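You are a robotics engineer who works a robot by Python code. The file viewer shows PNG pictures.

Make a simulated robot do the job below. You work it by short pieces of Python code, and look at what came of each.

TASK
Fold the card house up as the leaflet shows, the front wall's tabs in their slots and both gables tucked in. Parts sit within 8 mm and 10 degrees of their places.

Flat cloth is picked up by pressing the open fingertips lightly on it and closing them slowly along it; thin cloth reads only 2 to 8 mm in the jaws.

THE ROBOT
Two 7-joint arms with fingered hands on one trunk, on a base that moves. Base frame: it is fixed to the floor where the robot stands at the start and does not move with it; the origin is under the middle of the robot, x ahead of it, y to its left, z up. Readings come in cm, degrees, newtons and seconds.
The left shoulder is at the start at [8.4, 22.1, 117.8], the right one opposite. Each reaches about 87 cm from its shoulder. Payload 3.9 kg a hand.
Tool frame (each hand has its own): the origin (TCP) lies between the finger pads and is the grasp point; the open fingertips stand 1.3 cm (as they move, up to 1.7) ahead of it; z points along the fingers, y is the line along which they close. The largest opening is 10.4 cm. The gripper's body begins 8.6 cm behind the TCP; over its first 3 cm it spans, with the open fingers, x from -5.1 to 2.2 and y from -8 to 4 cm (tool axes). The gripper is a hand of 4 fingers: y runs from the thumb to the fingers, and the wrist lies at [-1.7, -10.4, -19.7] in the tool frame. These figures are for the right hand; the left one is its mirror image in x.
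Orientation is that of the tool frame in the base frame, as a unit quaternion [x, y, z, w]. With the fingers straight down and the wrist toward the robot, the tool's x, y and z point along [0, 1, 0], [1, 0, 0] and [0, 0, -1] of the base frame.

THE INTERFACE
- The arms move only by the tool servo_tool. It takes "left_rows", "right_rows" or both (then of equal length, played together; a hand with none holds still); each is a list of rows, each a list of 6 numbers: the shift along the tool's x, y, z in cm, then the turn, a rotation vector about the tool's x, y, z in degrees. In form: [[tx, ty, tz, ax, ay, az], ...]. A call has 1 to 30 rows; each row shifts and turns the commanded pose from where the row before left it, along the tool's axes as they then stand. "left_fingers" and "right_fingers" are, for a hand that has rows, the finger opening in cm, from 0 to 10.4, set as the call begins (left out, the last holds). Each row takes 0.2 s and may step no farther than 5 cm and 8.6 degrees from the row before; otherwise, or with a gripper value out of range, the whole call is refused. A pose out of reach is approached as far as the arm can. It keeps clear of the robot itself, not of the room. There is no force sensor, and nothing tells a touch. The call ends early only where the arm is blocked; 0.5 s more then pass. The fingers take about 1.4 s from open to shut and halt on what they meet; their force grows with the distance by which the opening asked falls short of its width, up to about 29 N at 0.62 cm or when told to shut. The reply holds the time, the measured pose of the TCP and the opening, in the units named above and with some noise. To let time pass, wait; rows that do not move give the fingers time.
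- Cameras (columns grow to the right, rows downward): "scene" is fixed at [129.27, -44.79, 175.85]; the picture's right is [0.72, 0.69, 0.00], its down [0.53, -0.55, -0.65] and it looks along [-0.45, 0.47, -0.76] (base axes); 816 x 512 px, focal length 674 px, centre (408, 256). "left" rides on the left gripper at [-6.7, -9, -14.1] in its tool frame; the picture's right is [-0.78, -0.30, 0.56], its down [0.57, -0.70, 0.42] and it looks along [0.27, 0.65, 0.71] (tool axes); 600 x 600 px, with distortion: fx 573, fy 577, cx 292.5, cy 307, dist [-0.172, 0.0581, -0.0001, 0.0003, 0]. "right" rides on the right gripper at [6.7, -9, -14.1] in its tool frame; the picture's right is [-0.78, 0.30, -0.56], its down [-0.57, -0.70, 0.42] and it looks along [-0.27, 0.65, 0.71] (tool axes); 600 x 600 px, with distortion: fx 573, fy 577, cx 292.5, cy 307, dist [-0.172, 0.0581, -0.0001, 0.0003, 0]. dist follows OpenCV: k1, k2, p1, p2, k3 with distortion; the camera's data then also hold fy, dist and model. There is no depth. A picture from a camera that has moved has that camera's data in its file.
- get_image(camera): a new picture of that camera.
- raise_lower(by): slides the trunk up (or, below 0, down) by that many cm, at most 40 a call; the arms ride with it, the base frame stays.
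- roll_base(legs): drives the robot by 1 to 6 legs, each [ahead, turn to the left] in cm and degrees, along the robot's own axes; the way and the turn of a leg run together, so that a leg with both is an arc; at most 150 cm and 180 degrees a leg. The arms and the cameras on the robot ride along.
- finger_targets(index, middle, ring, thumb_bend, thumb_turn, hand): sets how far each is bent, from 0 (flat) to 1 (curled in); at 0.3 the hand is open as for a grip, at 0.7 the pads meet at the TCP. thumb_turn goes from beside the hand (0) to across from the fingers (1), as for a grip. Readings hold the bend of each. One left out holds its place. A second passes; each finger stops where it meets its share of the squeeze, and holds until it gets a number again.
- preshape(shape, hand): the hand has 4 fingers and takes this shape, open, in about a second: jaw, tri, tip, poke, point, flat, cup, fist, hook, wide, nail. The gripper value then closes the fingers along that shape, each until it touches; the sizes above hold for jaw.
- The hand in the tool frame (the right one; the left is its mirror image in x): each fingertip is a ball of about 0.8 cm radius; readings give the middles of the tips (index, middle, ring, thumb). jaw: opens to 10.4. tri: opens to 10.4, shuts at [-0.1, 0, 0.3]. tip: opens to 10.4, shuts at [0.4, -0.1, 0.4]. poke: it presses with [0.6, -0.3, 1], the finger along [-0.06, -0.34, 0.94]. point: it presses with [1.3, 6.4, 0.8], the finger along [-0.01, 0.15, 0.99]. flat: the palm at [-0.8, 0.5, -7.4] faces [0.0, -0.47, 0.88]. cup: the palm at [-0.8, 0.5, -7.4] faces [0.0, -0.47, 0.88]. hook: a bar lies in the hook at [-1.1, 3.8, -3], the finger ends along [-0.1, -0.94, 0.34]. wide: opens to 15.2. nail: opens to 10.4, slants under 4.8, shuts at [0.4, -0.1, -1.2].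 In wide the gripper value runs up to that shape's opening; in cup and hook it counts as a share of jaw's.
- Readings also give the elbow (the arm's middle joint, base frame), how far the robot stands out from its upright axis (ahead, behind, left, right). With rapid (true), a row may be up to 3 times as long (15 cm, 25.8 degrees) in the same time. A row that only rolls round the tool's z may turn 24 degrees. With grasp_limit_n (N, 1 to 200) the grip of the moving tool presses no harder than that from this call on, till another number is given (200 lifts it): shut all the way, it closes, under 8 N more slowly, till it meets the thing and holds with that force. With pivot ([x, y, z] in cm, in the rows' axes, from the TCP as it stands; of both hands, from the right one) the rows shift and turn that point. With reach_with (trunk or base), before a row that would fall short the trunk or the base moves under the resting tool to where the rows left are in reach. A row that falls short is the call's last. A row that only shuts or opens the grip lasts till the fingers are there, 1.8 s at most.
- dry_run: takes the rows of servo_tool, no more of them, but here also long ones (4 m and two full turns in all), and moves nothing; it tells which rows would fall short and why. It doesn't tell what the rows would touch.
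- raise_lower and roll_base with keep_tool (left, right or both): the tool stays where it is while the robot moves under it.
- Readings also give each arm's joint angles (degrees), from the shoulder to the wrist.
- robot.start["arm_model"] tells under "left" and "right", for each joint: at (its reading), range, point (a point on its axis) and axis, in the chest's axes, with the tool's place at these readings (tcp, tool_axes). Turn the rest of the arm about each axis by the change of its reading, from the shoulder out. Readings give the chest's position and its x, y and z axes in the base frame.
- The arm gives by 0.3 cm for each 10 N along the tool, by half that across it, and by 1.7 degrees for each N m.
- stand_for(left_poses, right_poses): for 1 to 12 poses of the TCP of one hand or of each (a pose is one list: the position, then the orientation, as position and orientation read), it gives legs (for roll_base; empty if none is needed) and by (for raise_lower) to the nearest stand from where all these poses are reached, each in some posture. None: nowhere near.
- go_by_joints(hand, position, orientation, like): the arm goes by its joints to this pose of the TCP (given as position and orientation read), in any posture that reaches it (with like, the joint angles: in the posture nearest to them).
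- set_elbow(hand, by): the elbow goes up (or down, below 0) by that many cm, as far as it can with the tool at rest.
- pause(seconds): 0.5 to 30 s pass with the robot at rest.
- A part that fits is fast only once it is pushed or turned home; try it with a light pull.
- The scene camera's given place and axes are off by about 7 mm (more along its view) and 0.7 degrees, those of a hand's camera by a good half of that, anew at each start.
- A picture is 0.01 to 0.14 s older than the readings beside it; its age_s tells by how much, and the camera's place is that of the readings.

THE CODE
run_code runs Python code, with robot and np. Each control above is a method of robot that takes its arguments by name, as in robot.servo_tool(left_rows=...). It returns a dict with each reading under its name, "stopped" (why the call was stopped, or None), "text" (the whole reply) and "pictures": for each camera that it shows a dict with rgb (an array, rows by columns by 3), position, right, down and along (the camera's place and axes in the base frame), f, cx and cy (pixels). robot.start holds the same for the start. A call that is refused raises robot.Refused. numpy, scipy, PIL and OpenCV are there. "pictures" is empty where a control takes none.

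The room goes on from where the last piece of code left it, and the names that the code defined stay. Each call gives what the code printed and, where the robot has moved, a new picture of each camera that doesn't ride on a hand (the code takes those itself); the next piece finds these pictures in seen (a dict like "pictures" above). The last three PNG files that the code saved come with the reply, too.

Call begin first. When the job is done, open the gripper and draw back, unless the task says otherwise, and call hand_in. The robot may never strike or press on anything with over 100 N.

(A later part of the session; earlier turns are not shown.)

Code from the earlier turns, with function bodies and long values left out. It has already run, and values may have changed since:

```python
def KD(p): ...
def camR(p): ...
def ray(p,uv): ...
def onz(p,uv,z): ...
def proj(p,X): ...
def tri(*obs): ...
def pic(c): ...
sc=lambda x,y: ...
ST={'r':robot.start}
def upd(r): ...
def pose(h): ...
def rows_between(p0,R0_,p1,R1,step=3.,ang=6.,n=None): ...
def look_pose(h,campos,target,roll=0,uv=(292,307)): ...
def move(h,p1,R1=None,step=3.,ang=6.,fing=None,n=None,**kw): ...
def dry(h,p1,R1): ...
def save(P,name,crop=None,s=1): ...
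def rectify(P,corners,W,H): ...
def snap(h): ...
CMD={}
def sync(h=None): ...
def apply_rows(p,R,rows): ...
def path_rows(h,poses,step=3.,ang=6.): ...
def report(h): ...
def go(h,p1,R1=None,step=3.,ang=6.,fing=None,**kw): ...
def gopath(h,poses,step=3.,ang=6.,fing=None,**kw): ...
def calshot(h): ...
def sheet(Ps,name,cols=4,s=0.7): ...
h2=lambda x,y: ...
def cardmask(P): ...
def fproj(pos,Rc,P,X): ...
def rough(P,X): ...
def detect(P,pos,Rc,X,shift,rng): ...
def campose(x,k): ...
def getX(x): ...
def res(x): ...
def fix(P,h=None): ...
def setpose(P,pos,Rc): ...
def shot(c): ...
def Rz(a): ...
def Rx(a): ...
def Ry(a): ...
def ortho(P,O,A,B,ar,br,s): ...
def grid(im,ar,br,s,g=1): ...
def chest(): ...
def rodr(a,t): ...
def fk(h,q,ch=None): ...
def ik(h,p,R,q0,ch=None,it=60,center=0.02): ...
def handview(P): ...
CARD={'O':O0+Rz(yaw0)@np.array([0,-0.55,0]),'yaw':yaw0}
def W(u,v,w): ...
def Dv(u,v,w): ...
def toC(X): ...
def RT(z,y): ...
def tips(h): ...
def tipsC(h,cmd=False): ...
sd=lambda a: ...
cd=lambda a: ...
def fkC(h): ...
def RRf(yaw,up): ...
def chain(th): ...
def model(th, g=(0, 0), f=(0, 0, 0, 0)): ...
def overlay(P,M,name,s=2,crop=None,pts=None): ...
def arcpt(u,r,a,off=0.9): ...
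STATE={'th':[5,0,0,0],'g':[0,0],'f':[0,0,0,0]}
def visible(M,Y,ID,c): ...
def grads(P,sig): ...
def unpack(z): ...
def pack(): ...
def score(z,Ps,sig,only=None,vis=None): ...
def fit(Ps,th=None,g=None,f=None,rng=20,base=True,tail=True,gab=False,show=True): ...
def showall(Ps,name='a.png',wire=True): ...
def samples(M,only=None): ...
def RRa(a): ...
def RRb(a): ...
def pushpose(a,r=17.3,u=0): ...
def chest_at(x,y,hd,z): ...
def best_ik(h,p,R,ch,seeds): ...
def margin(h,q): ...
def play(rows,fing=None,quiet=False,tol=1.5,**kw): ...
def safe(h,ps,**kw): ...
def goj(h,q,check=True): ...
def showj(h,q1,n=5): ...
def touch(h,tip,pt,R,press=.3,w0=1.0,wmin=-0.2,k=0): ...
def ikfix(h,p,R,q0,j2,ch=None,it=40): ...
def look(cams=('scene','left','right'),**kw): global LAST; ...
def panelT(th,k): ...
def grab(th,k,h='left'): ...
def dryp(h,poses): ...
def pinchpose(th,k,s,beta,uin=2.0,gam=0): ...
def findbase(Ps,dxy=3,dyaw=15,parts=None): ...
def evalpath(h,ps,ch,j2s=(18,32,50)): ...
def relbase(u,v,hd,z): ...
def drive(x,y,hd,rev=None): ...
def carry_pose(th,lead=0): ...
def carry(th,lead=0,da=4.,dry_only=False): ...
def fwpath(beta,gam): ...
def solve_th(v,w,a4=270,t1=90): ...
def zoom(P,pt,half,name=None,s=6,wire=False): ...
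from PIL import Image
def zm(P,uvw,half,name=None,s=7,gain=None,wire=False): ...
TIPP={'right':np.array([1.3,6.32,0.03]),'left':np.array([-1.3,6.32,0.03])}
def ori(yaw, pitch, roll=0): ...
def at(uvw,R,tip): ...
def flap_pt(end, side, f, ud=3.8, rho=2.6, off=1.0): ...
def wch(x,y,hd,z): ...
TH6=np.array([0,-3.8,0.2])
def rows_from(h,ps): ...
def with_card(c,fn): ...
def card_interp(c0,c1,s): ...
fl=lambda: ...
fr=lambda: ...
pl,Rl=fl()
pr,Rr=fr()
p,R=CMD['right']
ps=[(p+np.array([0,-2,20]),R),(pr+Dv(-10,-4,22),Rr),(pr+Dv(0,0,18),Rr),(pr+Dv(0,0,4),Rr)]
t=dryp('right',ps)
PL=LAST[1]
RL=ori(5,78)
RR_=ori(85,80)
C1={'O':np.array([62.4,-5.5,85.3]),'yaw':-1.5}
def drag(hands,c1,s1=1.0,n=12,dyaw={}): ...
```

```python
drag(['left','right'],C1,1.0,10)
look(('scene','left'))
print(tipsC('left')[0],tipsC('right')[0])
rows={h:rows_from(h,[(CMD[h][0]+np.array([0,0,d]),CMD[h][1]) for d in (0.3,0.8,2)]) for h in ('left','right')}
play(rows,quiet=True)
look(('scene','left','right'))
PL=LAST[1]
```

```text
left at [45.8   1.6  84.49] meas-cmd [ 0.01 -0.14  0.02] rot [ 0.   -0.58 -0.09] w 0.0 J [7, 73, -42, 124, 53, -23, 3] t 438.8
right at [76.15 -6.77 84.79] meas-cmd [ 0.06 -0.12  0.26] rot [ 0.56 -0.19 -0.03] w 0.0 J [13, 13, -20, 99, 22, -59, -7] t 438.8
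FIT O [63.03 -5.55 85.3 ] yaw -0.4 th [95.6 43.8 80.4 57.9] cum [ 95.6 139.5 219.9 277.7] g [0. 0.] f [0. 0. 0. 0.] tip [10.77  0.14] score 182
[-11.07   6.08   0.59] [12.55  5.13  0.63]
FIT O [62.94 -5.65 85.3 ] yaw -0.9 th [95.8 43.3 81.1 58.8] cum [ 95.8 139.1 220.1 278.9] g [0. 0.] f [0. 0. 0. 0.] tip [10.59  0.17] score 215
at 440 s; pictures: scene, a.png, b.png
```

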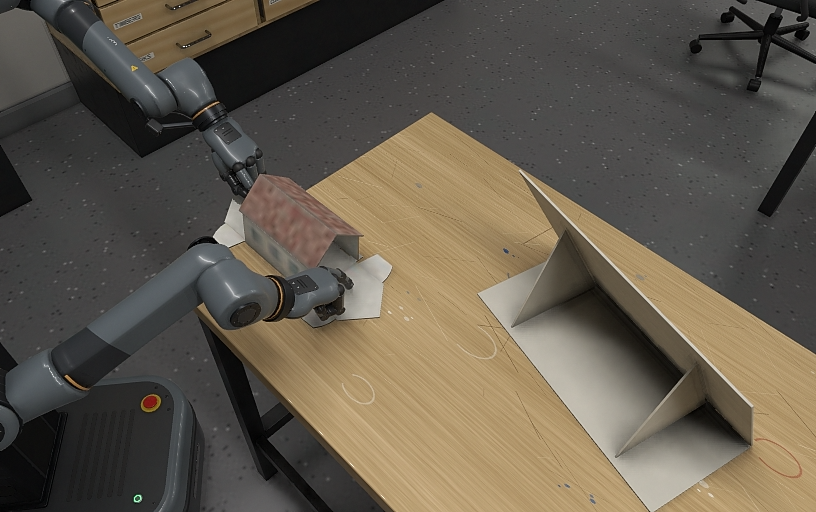

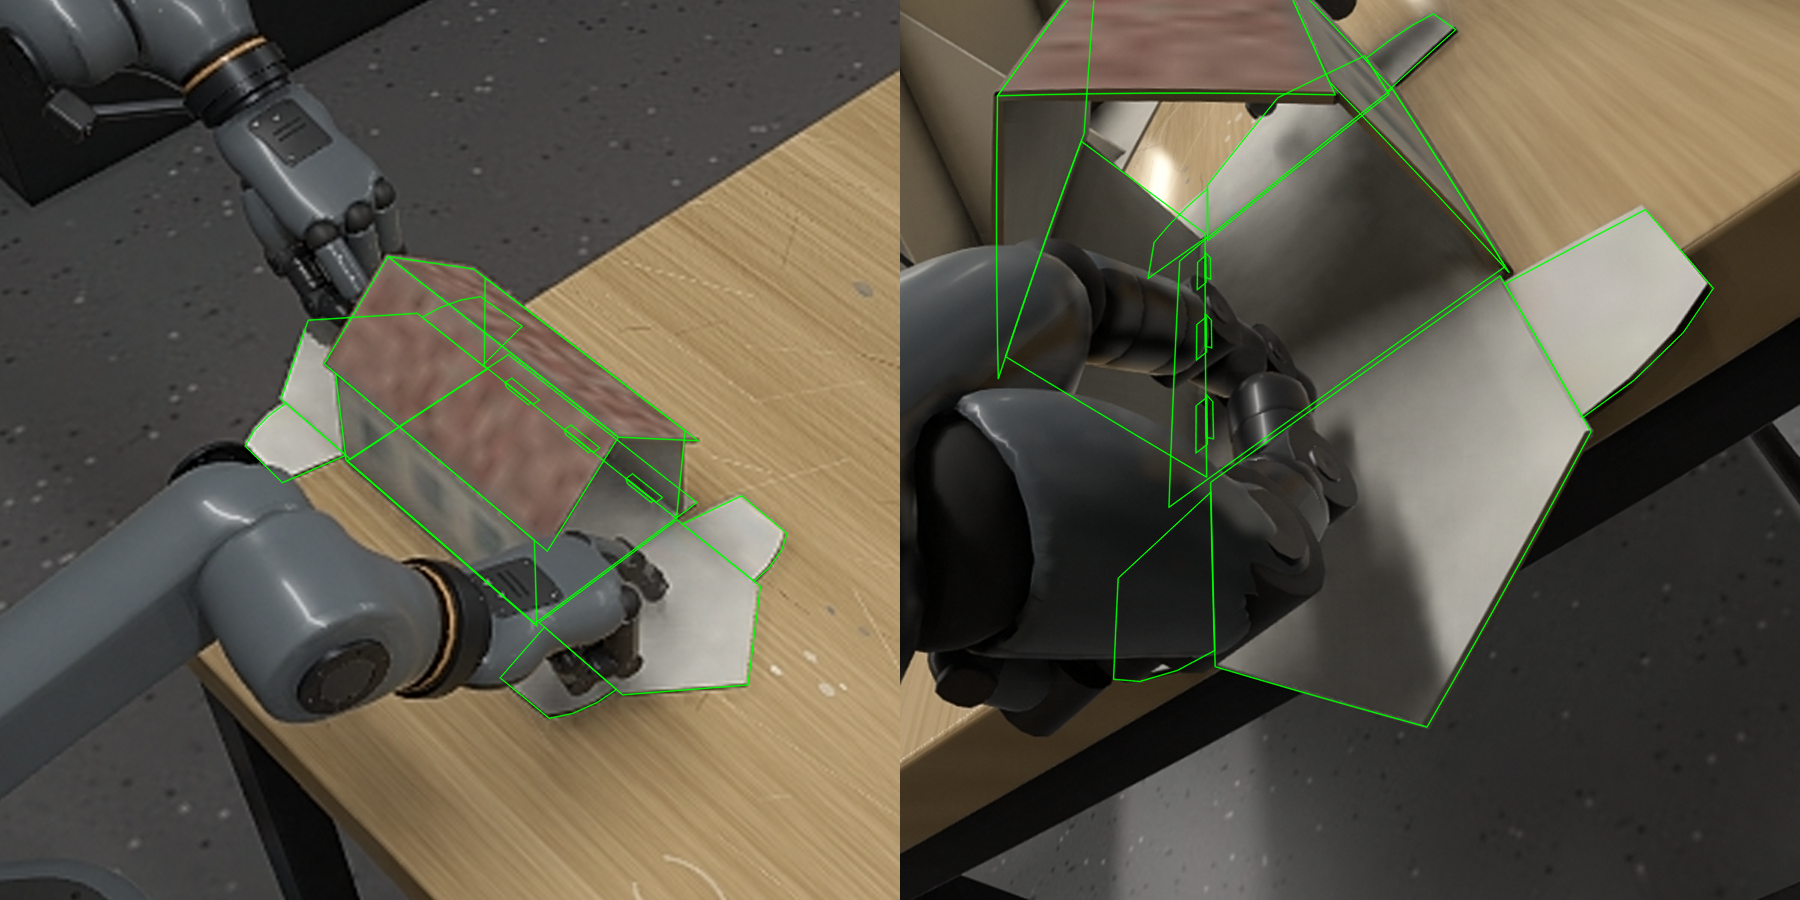

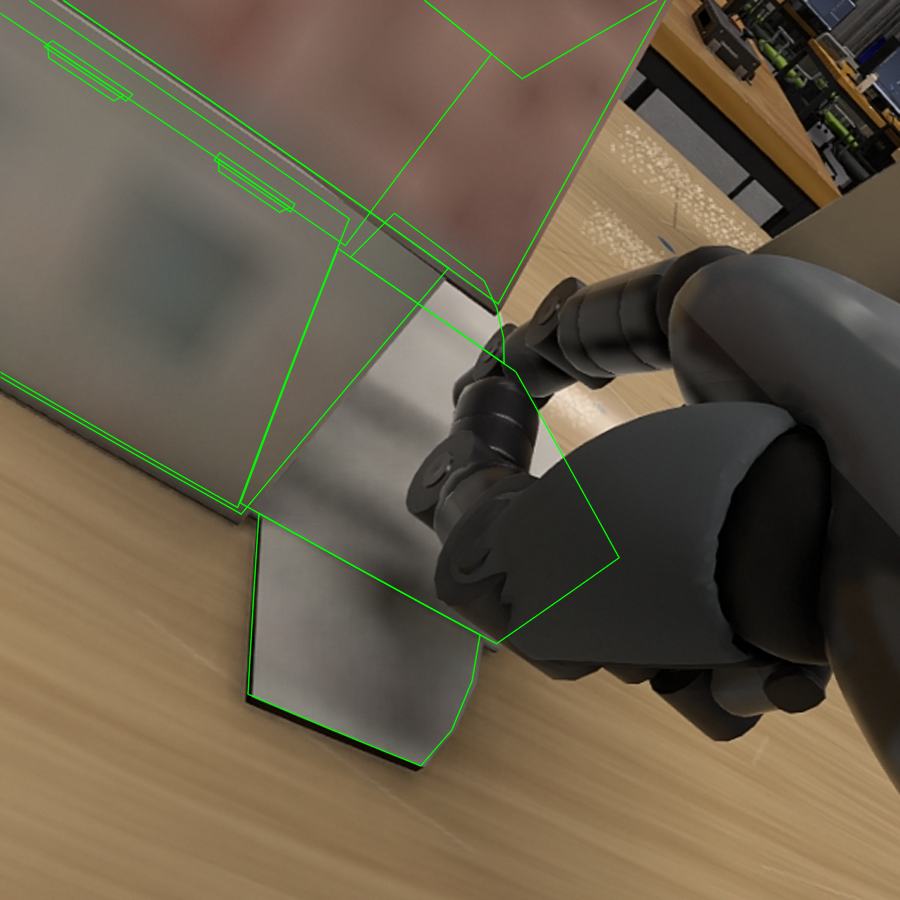

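```python
pp,RR=look_pose('left',W(-36,0,14),W(-8,7,2),0,(400,230))
ps=[(CMD['left'][0]+Dv(-5,0,3),CMD['left'][1]),(pp,RR)]
print(toC(pp)); safe('left',ps)
touch('right',TIPP['right'],(13.0,5.5),ori(85,80),0.15,1.0)
c={'O':CARD['O']+Dv(-0.95,0,0),'yaw':CARD['yaw']}
drag(['right'],c,1.0,4)
p,R=CMD['right']; gopath('right',[(p+Dv(0,0,0.6),R),(p+Dv(2,0,18),R)],quiet=True)
look(('scene','left'))
zm(LAST[1],(-4,10.9,0),80,'c.png',s=7,gain='auto');
```

```text
[-23.93   6.39   2.24]
left at [39.11  1.03 87.4 ] meas-cmd [ 0.   -0.07 -0.14] rot [-0.22 -0.32 -0.05] w 0.0 J [-4, 93, -46, 128, 75, 15, 23] t 442.3
['1.00:0.82', '0.85:0.72', '0.70:0.69', '0.55:0.63', '0.40:0.60'] [ 1.32  6.35 -0.1 ]
right at [75.74 -6.64 84.67] meas-cmd [0.02 0.03 0.04] rot [ 0.33 -0.06 -0.22] w 0.01 J [13, 13, -21, 99, 23, -59, -8] t 446.8
FIT O [61.65 -5.63 85.3 ] yaw -1.9 th [95.8 42.7 81.6 54.8] cum [ 95.8 138.4 220.  274.8] g [0. 0.] f [0. 0. 0. 0.] tip [11.03  0.19] score 205
at 449 s; pictures: scene, a.png, c.png
```

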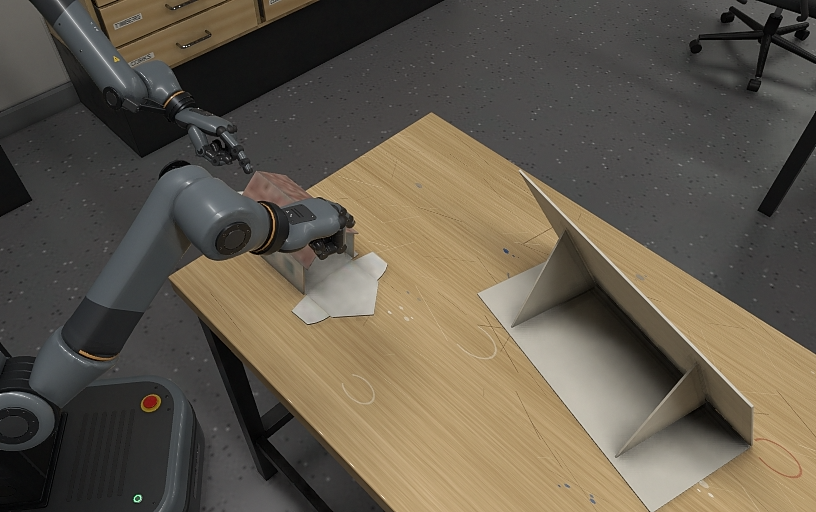

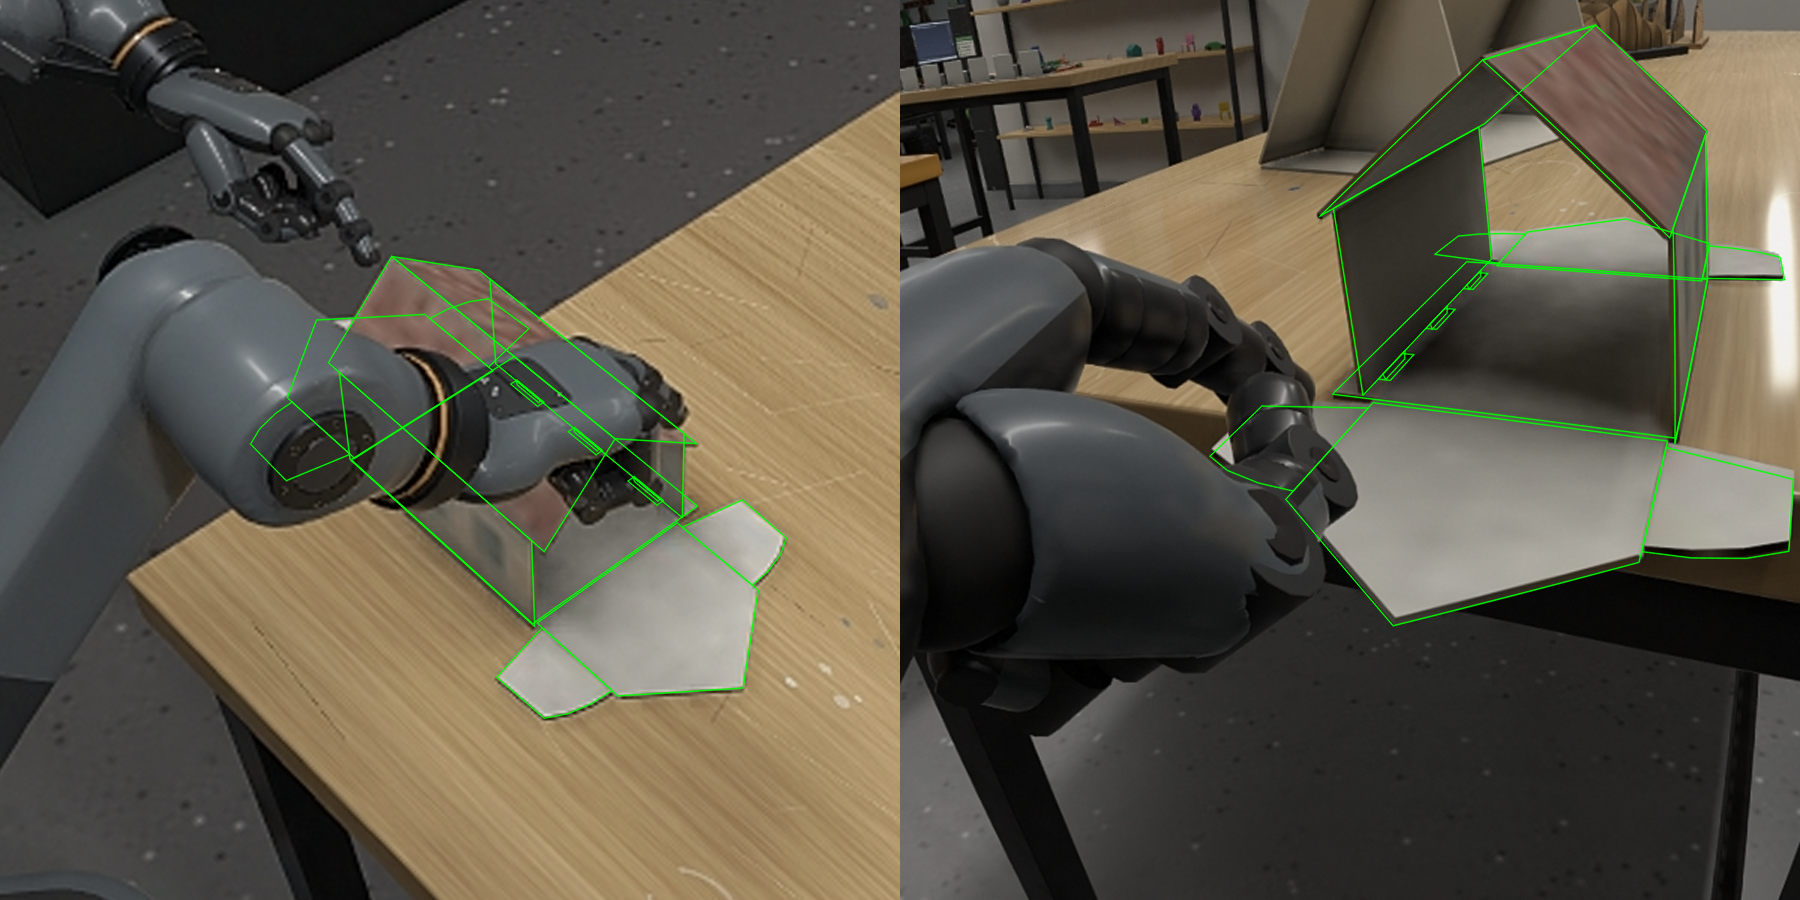

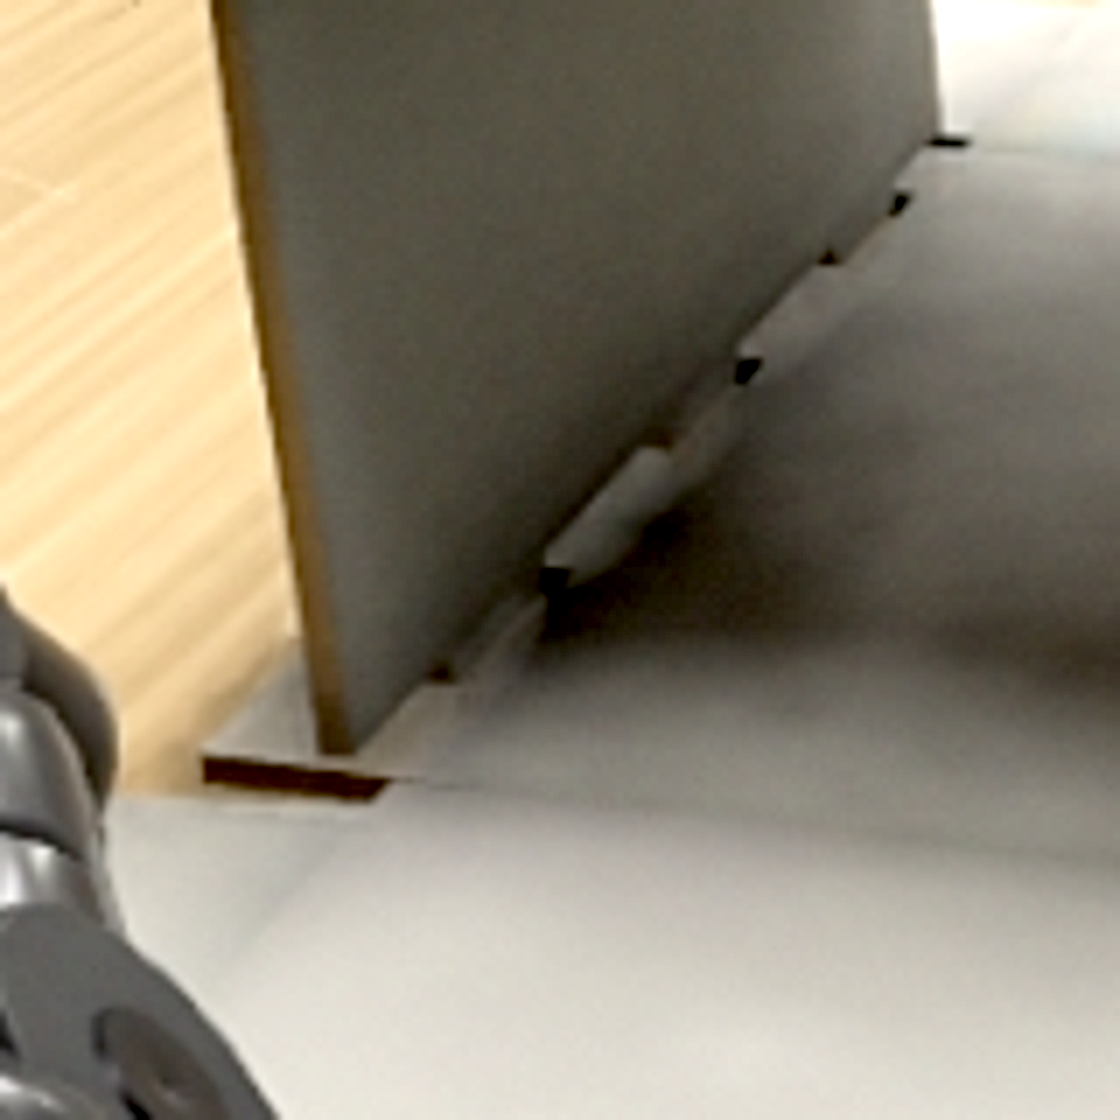

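```python
PL=LAST[1]
im=Image.fromarray(PL['rgb']).resize((1500,1500),Image.BICUBIC)
from PIL import ImageDraw
d=ImageDraw.Draw(im)
for u,col in ((-9,'red'),(-10,'cyan'),(-11,'yellow')):
    for v in np.arange(-8,30,1.0):
        q=np.array(proj(PL,W(u,v,-0.3))).ravel()*2.5+1.25
        d.ellipse([q[0]-2,q[1]-2,q[0]+2,q[1]+2],fill=col)
im.crop((0,500,1500,1100)).save('c.png')
```

```text
at 449 s; pictures: c.png
```

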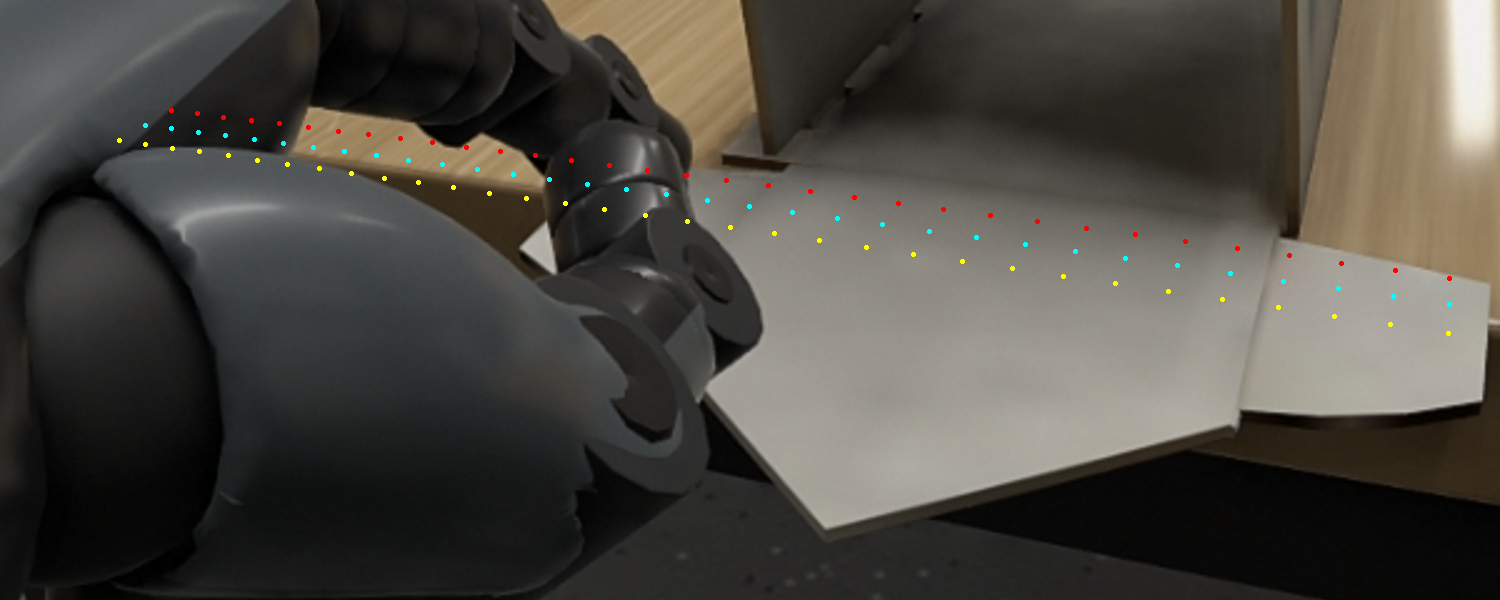

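```python
p,R=CMD['left']; safe('left',[(p+np.array([-3,0,4]),R),(np.array([40,-2,110.]),ori(30,45))])
p,R=CMD['right']; safe('right',[(np.array([72,-18,112.]),ori(65,55))])
upd(robot.roll_base(legs=[[-20,0]])); sync()
drive(12,-32,27)
sync(); print(ST['r']['robot x, y, heading'], chest()[0]); report('left'); report('right')
```

```text
left at [ 40.06  -2.03 109.72] meas-cmd [ 0.06 -0.03 -0.28] rot [-0.32 -0.03 -0.15] w 0.0 J [-67, 78, 36, 144, -75, -13, 148] t 453.2
Traceback (most recent call last):
  File "code99", line 2, in <module>
    p,R=CMD['right']; safe('right',[(np.array([72,-18,112.]),ori(65,55))])
                      ~~~~^^^^^^^^^^^^^^^^^^^^^^^^^^^^^^^^^^^^^^^^^^^^^^^^
  File "code34", line 23, in safe
    if not t.startswith('every'): raise RuntimeError(t[:400])
                                  ^^^^^^^^^^^^^^^^^^^^^^^^^^^
RuntimeError: right hand would fall short: row 8 (row 8: the arm would meet the robot's body; short by 1.9 cm and 4.0 degrees; another posture of the arm reaches the last pose; with reach_with the robot looks for a place from which the rows are in reach)
right fingertips at the last pose, as now bent (base frame): [[73.1, -12.9, 115.6], [71.2, -21.9, 116.2], [72.7, -23.3, 116.4], [70.8, -16.4, 115.8]]
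at 453 s; pictures: scene
```

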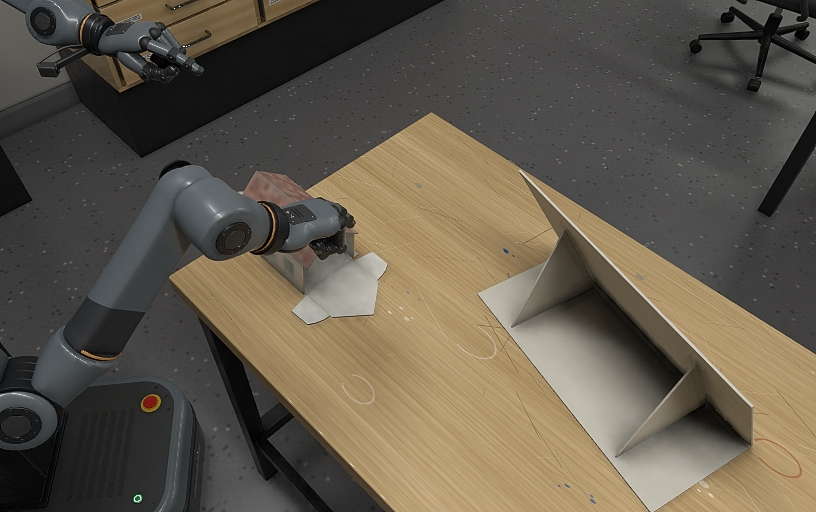

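```python
upd(robot.roll_base(legs=[[-25,0]])); sync()
print(ST['r']['robot x, y, heading'], chest()[0], ST['r']['stopped'])
ch=chest()
def showq(h,q):
    p,R,_=fk(h,np.array(q,float),ch) if False else (None,None,None)
import inspect
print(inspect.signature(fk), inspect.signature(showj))
report('left'); report('right')
# candidate postures at the new stand
chn=wch(12,-32,27,121)
for nm,h,ps in [
      ('holdL','left',[at((-9.7,5.5,0.5),ori(0,76),TIPP['left'])]),
      ('holdR','right',[at((-9.7,3.5,0.5),ori(38,76),TIPP['right'])]),
      ('liftL','left',[at(flap_pt(-1,1,f),ori(-20,18),TH6) for f in (-15,105)]),
      ('liftR','right',[at(flap_pt(-1,-1,f),ori(35,18),TH6) for f in (-15,105)])]:
    for j2 in (18,32,50,70):
        print(nm,j2,evalpath(h,ps,chn,(j2,)))
```

```text
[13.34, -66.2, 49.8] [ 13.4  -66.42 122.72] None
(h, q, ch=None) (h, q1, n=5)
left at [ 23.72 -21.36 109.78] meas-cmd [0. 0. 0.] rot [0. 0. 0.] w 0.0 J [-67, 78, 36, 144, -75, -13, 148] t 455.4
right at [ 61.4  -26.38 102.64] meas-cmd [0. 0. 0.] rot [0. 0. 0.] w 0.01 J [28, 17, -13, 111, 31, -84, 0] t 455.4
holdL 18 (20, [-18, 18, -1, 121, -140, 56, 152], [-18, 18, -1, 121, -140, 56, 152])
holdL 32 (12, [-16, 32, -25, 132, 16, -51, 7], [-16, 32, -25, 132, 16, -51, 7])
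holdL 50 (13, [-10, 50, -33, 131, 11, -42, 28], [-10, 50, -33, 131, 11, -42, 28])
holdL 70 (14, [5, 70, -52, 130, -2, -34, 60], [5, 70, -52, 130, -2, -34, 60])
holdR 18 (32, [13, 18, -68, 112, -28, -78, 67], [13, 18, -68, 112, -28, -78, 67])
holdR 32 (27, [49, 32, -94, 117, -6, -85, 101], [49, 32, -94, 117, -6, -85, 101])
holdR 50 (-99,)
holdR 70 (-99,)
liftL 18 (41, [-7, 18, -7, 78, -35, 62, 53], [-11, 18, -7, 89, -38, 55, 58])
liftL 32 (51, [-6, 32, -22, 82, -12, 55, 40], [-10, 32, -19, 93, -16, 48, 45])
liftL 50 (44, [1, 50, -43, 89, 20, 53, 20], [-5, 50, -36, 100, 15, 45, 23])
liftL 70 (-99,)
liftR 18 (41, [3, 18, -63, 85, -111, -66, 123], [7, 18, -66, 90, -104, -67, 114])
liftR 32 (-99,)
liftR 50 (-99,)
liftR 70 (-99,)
at 455 s; pictures: scene
```

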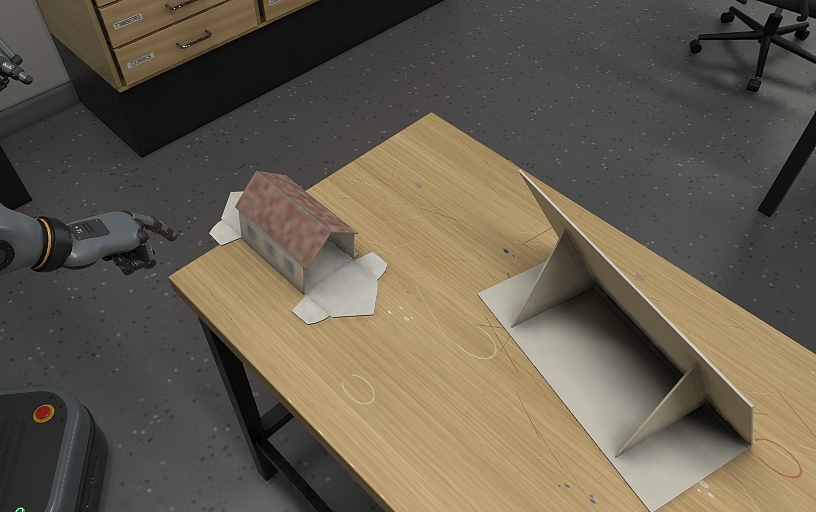

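```python
chn=wch(8,-28,23,122)
for nm,h,ps in [
      ('holdL','left',[at((-9.7,5.5,0.5),ori(5,76),TIPP['left'])]),
      ('holdR','right',[at((-9.7,3.5,0.5),ori(38,76),TIPP['right'])]),
      ('liftL','left',[at(flap_pt(-1,1,f),ori(-20,18),TH6) for f in (-15,105)]),
      ('liftR','right',[at(flap_pt(-1,-1,f),ori(33,18),TH6) for f in (-15,105)])]:
    for j2 in (18,28,40):
        print(nm,j2,evalpath(h,ps,chn,(j2,)))
b=evalpath('left',[(W(-24,16,14),ori(-10,30))],chn,(35,)); print(b)
showj('left',b[1])
```

```text
holdL 18 (16, [-17, 18, -29, 128, -2, -53, 12], [-17, 18, -29, 128, -2, -53, 12])
holdL 28 (16, [-14, 28, -33, 128, -3, -52, 23], [-14, 28, -33, 128, -3, -52, 23])
holdL 40 (16, [-9, 40, -38, 128, -4, -50, 38], [-9, 40, -38, 128, -4, -50, 38])
holdR 18 (31, [6, 18, -60, 113, -27, -68, 56], [6, 18, -60, 113, -27, -68, 56])
holdR 28 (29, [19, 28, -70, 115, -20, -73, 71], [19, 28, -70, 115, -20, -73, 71])
holdR 40 (-99,)
liftL 18 (41, [-8, 18, -12, 79, -29, 56, 46], [-11, 18, -12, 90, -33, 49, 50])
liftL 28 (51, [-7, 28, -22, 82, -12, 51, 36], [-10, 28, -21, 93, -16, 44, 40])
liftL 40 (46, [-3, 40, -35, 87, 10, 49, 22], [-7, 40, -31, 98, 7, 41, 24])
liftR 18 (41, [-2, 18, -53, 85, -121, -58, 131], [1, 18, -56, 91, -114, -56, 122])
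liftR 28 (31, [15, 28, -76, 107, 88, 75, -76], [18, 28, -75, 113, 94, 74, -83])
liftR 40 (-99,)
(22, [-38, 35, 1, 122, -30, 33, 61], [-38, 35, 1, 122, -30, 33, 61])
tip [ 28.19 -20.26 114.24] wrist [  4.02 -29.72 116.24] elbow [-27.73 -39.28 124.85]
tip [ 24.4  -15.45 109.68] wrist [  1.25 -26.31 114.56] elbow [-28.4  -42.69 119.92]
tip [ 22.69 -14.51 106.04] wrist [ -1.02 -23.88 111.27] elbow [-27.55 -45.49 114.33]
tip [ 23.47 -16.   104.47] wrist [ -1.66 -22.49 106.46] elbow [-25.1  -47.61 108.61]
tip [ 25.68 -18.48 105.44] wrist [  0.33 -22.17 100.78] elbow [-21.14 -49.07 103.3 ]
at 455 s; pictures: none, as the robot has not moved
```

```python
goj('left',b[1]); sync(); report('left')
drive(8,-28,23)
sync(); print(ST['r']['robot x, y, heading'], chest()[0]); report('left'); report('right')
```

```text
None
left at [ 22.31 -17.94 100.  ] meas-cmd [0.06 0.09 0.04] rot [-0.18  0.19 -0.38] w 0.0 J [-38, 36, 1, 122, -29, 33, 61] t 457.7
left at [ 22.31 -17.94 100.  ] meas-cmd [0. 0. 0.] rot [0. 0. 0.] w 0.0 J [-38, 36, 1, 122, -29, 33, 61] t 457.7
[[0, 48.15784160164458], [38.57143502645449, 0], [0, -74.95784160164457]]
None [8.21, -28.38, 23.5] [8.22, -28.33, 122.67]
[8.21, -28.38, 23.5] [  8.22 -28.33 122.67]
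left at [ 37.59  11.37 100.03] meas-cmd [0. 0. 0.] rot [0. 0. 0.] w 0.0 J [-38, 36, 1, 122, -29, 33, 61] t 465.6
right at [ 69.17 -13.49 102.56] meas-cmd [0. 0. 0.] rot [0. 0. 0.] w 0.01 J [28, 17, -13, 111, 31, -84, 0] t 465.6
at 466 s; pictures: scene
```

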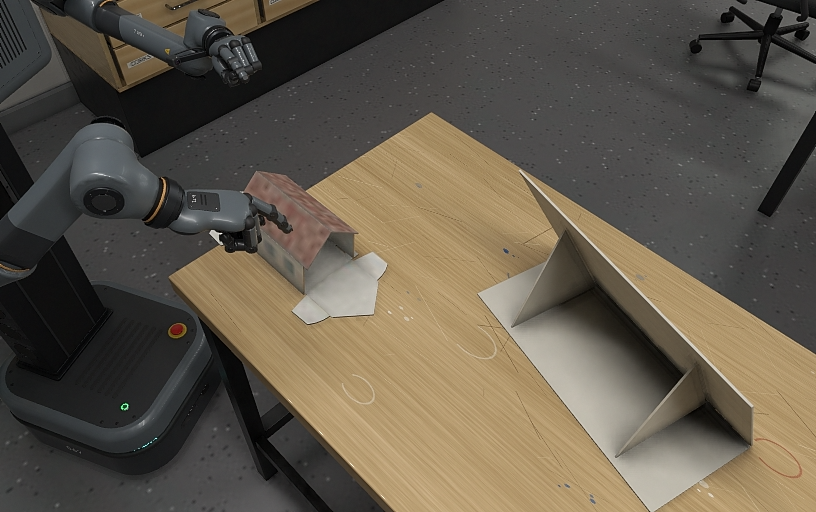

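```python
RHo=ori(38,76)
ph,_=at((-9.7,3.5,0.5),RHo,TIPP['right'])
p,R=CMD['right']
ps=[(ph+Dv(-3,-6,18),RHo),(ph+Dv(-3,-1,8),RHo),(ph+Dv(-1,0,2.5),RHo)]
safe('right',ps)
upd(robot.preshape(shape='jaw',hand='left')); play({'left':[[0]*6]*4},{'left':6.0},quiet=True,grasp_limit_n=10)
print(tips('left'))
RLf=ori(-20,18)
TH6L=tips('left')[3].copy()
pl,_=at(flap_pt(-1,1,-15),RLf,TH6L)
safe('left',[(pl+Dv(-12,6,2),RLf),(pl+Dv(-7,3,-0.5),RLf)])
look(('scene','left','right'),gab=True)
```

```text
right at [46.91 -6.37 86.84] meas-cmd [0.04 0.07 0.04] rot [-0.28  0.16  0.16] w 0.01 J [4, 15, -59, 115, -28, -71, 52] t 469.5
[[-1.03  3.78  0.43]
 [ 1.1   3.86  0.39]
 [ 3.44  3.82  0.19]
 [ 0.   -3.82  0.32]]
left at [43.6  10.62 86.75] meas-cmd [-0.05 -0.02 -0.02] rot [ 0.08 -0.32 -0.05] w 5.93 J [-14, 26, -12, 81, -22, 62, 43] t 474.6
FIT O [61.76 -5.84 85.3 ] yaw -1.8 th [96.4 42.  80.7 55.6] cum [ 96.4 138.4 219.1 274.7] g [0. 2.] f [1. 2. 8. 5.] tip [11.19  0.27] score 263
at 475 s; pictures: scene, a.png, b.png
```

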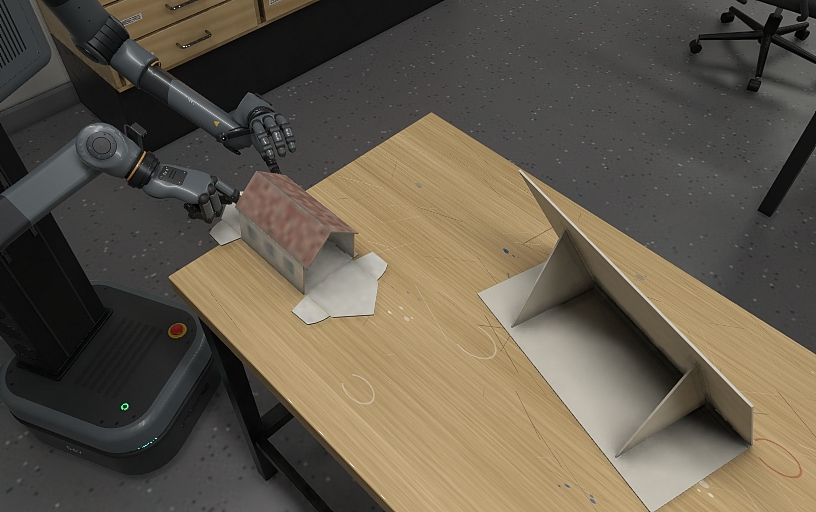

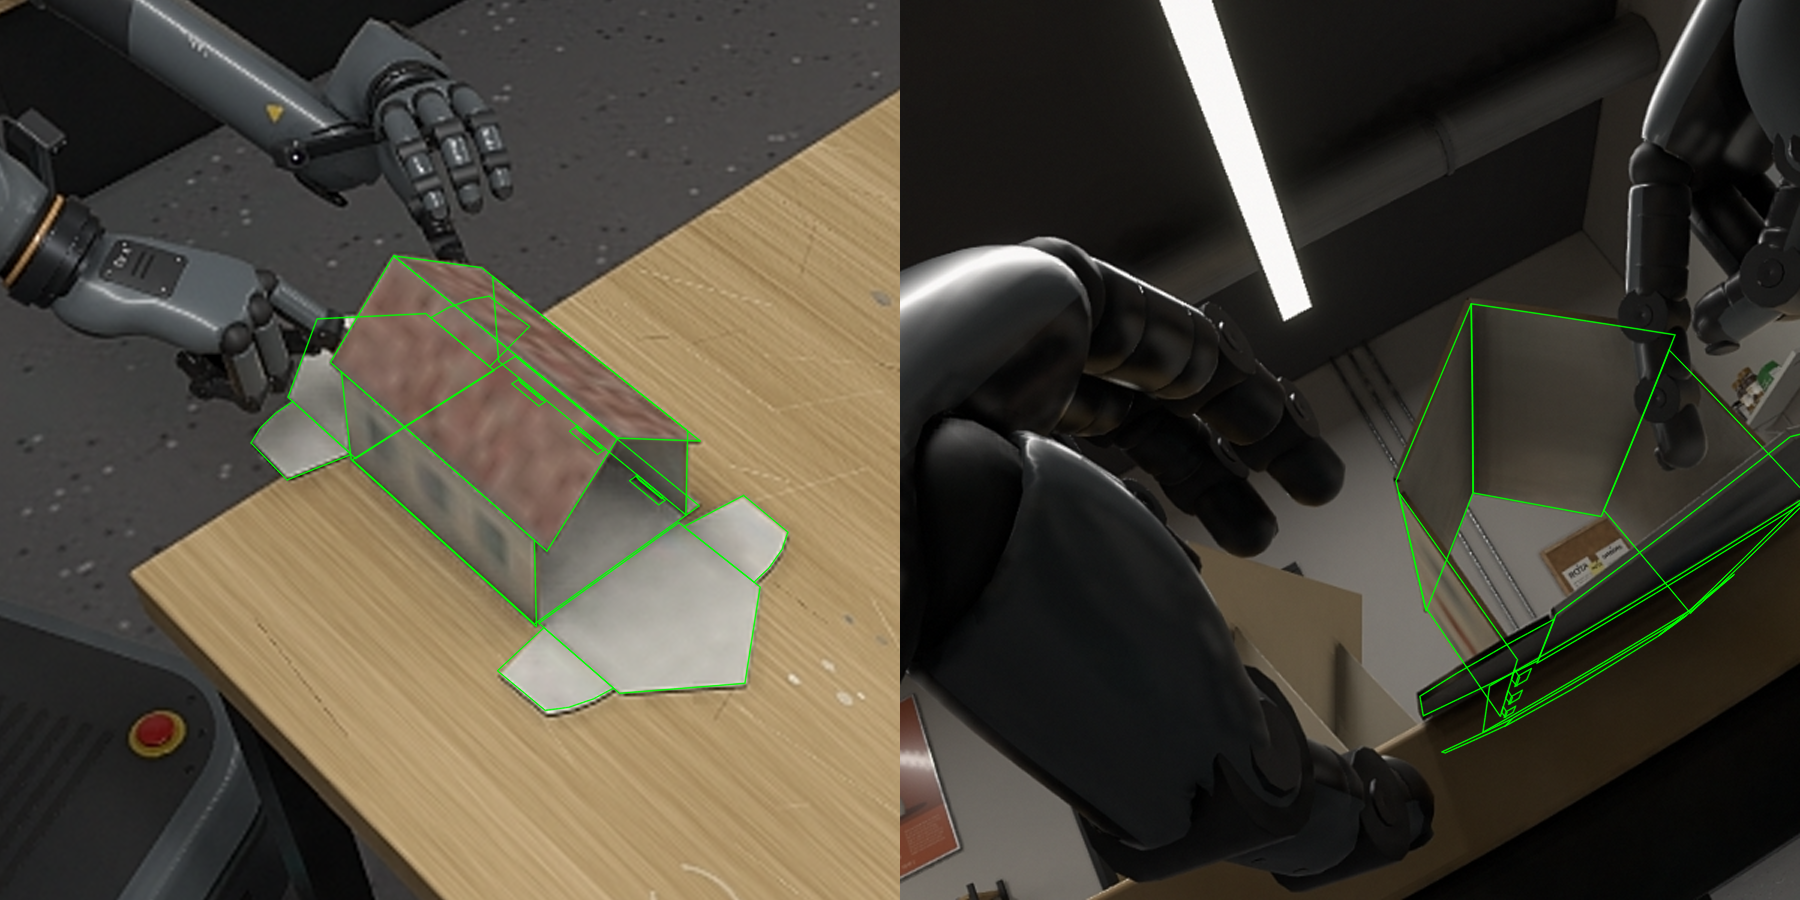

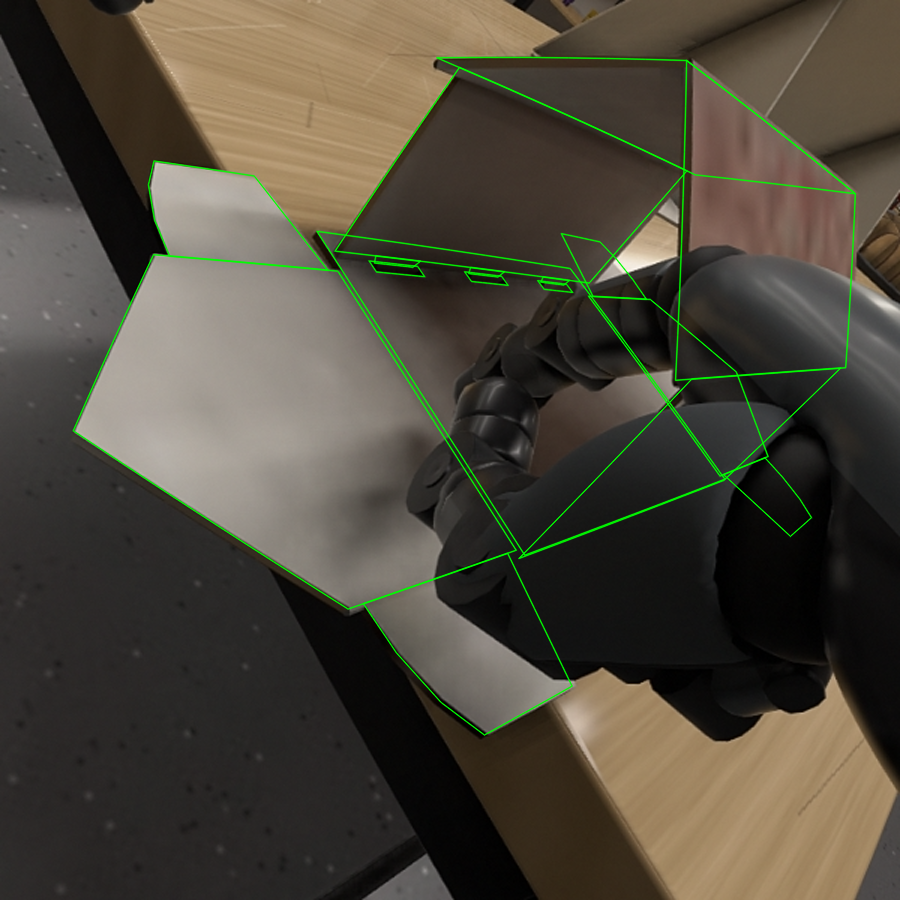

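```python
touch('right',TIPP['right'],(-9.7,3.5),RHo,0.3,1.0); report('right')
def sweep(h,end,side,fs,R,tip,**kw):
    ps=[at(flap_pt(end,side,f,**kw),R,tip) for f in fs]
    gopath(h,ps,step=1.5,quiet=True); report(h)
pl,_=at(flap_pt(-1,1,-18),RLf,TH6L)
gopath('left',[(pl+Dv(-3,1,-0.2),RLf),(pl,RLf)],step=1.5,quiet=True); report('left'); print(tipsC('left'))
sweep('left',-1,1,np.arange(-8,56,9),RLf,TH6L)
def lookf(cams,g=None,f=None,**kw):
    if g is not None: STATE['g']=np.array(g,float)
    if f is not None: STATE['f']=np.array(f,float)
    look(cams,gab=True,**kw)
lookf(('scene','right','left'),g=[0,0],f=[2,55,3,3])
```

```text
['1.00:1.12', '0.85:0.81', '0.70:0.70', '0.55:0.72', '0.40:0.61', '0.25:0.62'] [ 1.25  6.43 -0.06]
right at [47.92 -6.67 84.29] meas-cmd [-0.06  0.03  0.24] rot [ 0.07 -0.16  0.27] w 0.01 J [4, 17, -58, 112, -29, -66, 55] t 477.6
left at [50.5   7.05 87.13] meas-cmd [-0.14 -0.03 -0.03] rot [ 0.16 -0.27 -0.01] w 5.93 J [-6, 21, -16, 78, -23, 55, 42] t 479.5
[[-10.55  11.01   5.29]
 [ -9.83  13.01   5.39]
 [ -9.22  15.28   5.42]
 [-12.47  12.84  -1.9 ]]
left at [50.52  7.26 90.46] meas-cmd [-0.12  0.04 -0.01] rot [ 0.25 -0.12  0.05] w 5.22 J [-8, 23, -15, 85, -24, 51, 45] t 481.6
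FIT O [61.6  -5.97 85.3 ] yaw -1.8 th [93.6 41.6 83.2 52.3] cum [ 93.6 135.2 218.4 270.6] g [4. 2.] f [ 9. 59.  5.  7.] tip [11.12  0.64] score 263
at 482 s; pictures: scene, a.png, b.png
```

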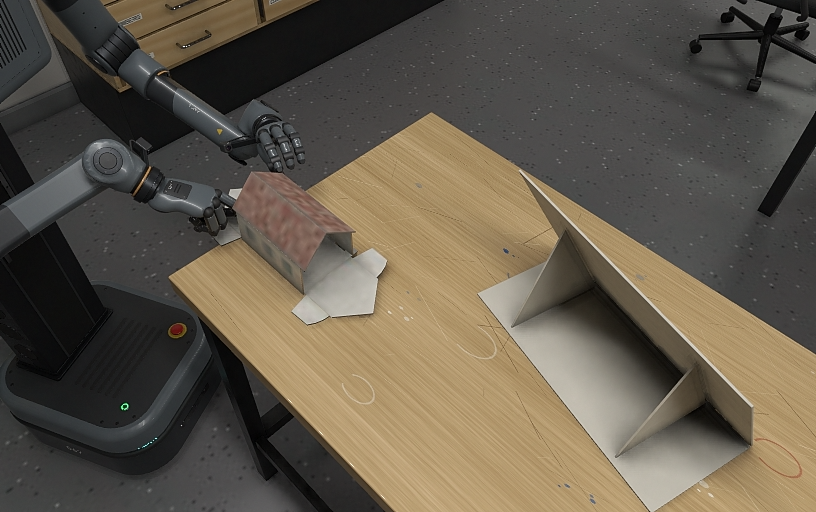

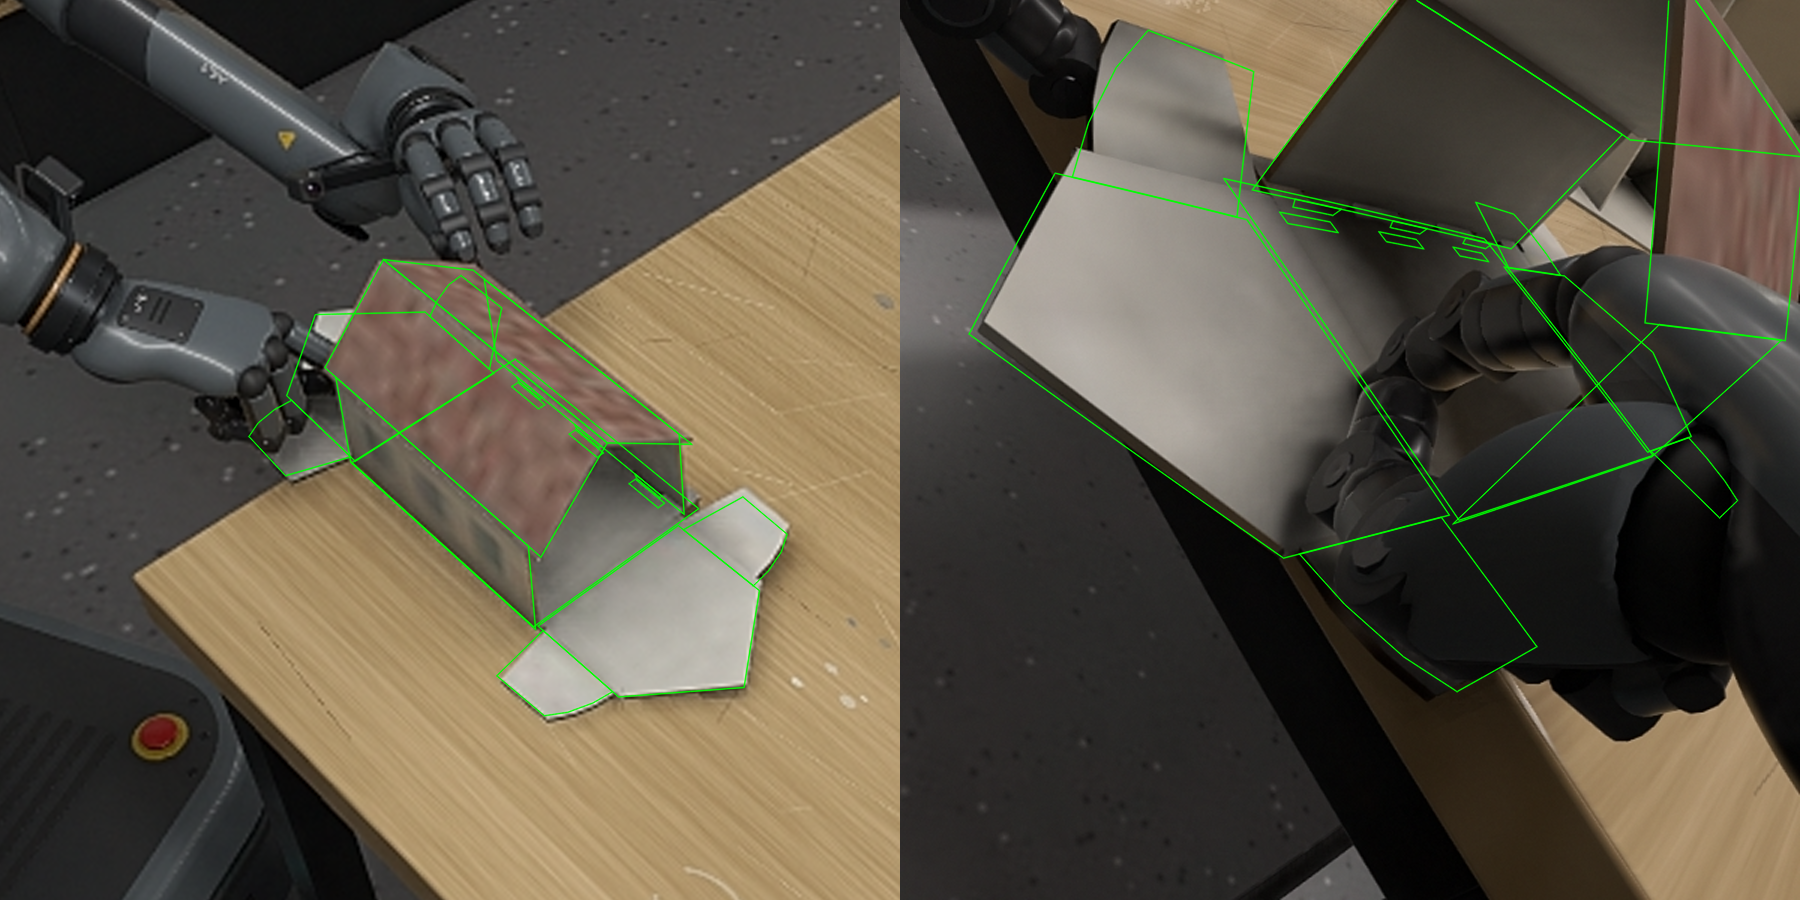

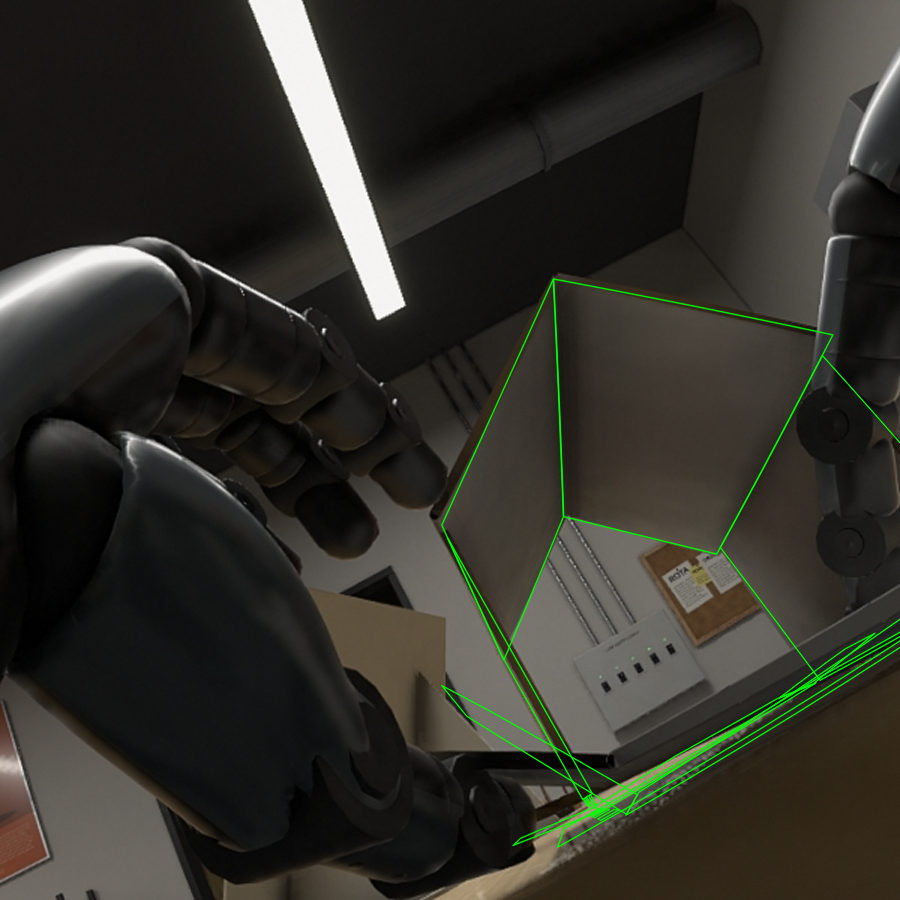

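```python
print(tips('left')); print(tipsC('left')); print(tips('right')[0],tipsC('right')[0]); print(ST['r']['left_bend'],ST['r']['right_bend'])
a=zm(LAST[1],(-8,11,1),90,None,s=5,gain='auto'); b=zm(LAST[0],(6,11,1),30,None,s=15)
Image.fromarray(np.hstack([a,b])).save('c.png')
```

```text
[[-0.99  3.23  0.43]
 [ 1.11  3.55  0.45]
 [ 3.19  3.48  0.05]
 [ 0.04 -3.4   0.33]]
[[-10.52  11.45   8.09]
 [ -9.7   13.38   8.4 ]
 [ -9.36  15.47   8.47]
 [-12.17  13.18   1.82]]
[ 1.27  6.36 -0.09] [-9.54  3.68  0.97]
[0.51, 0.49, 0.5, 0.5, 1.0] [0.29, 1.0, 1.0, 1.0, 0.87]
at 482 s; pictures: c.png
```

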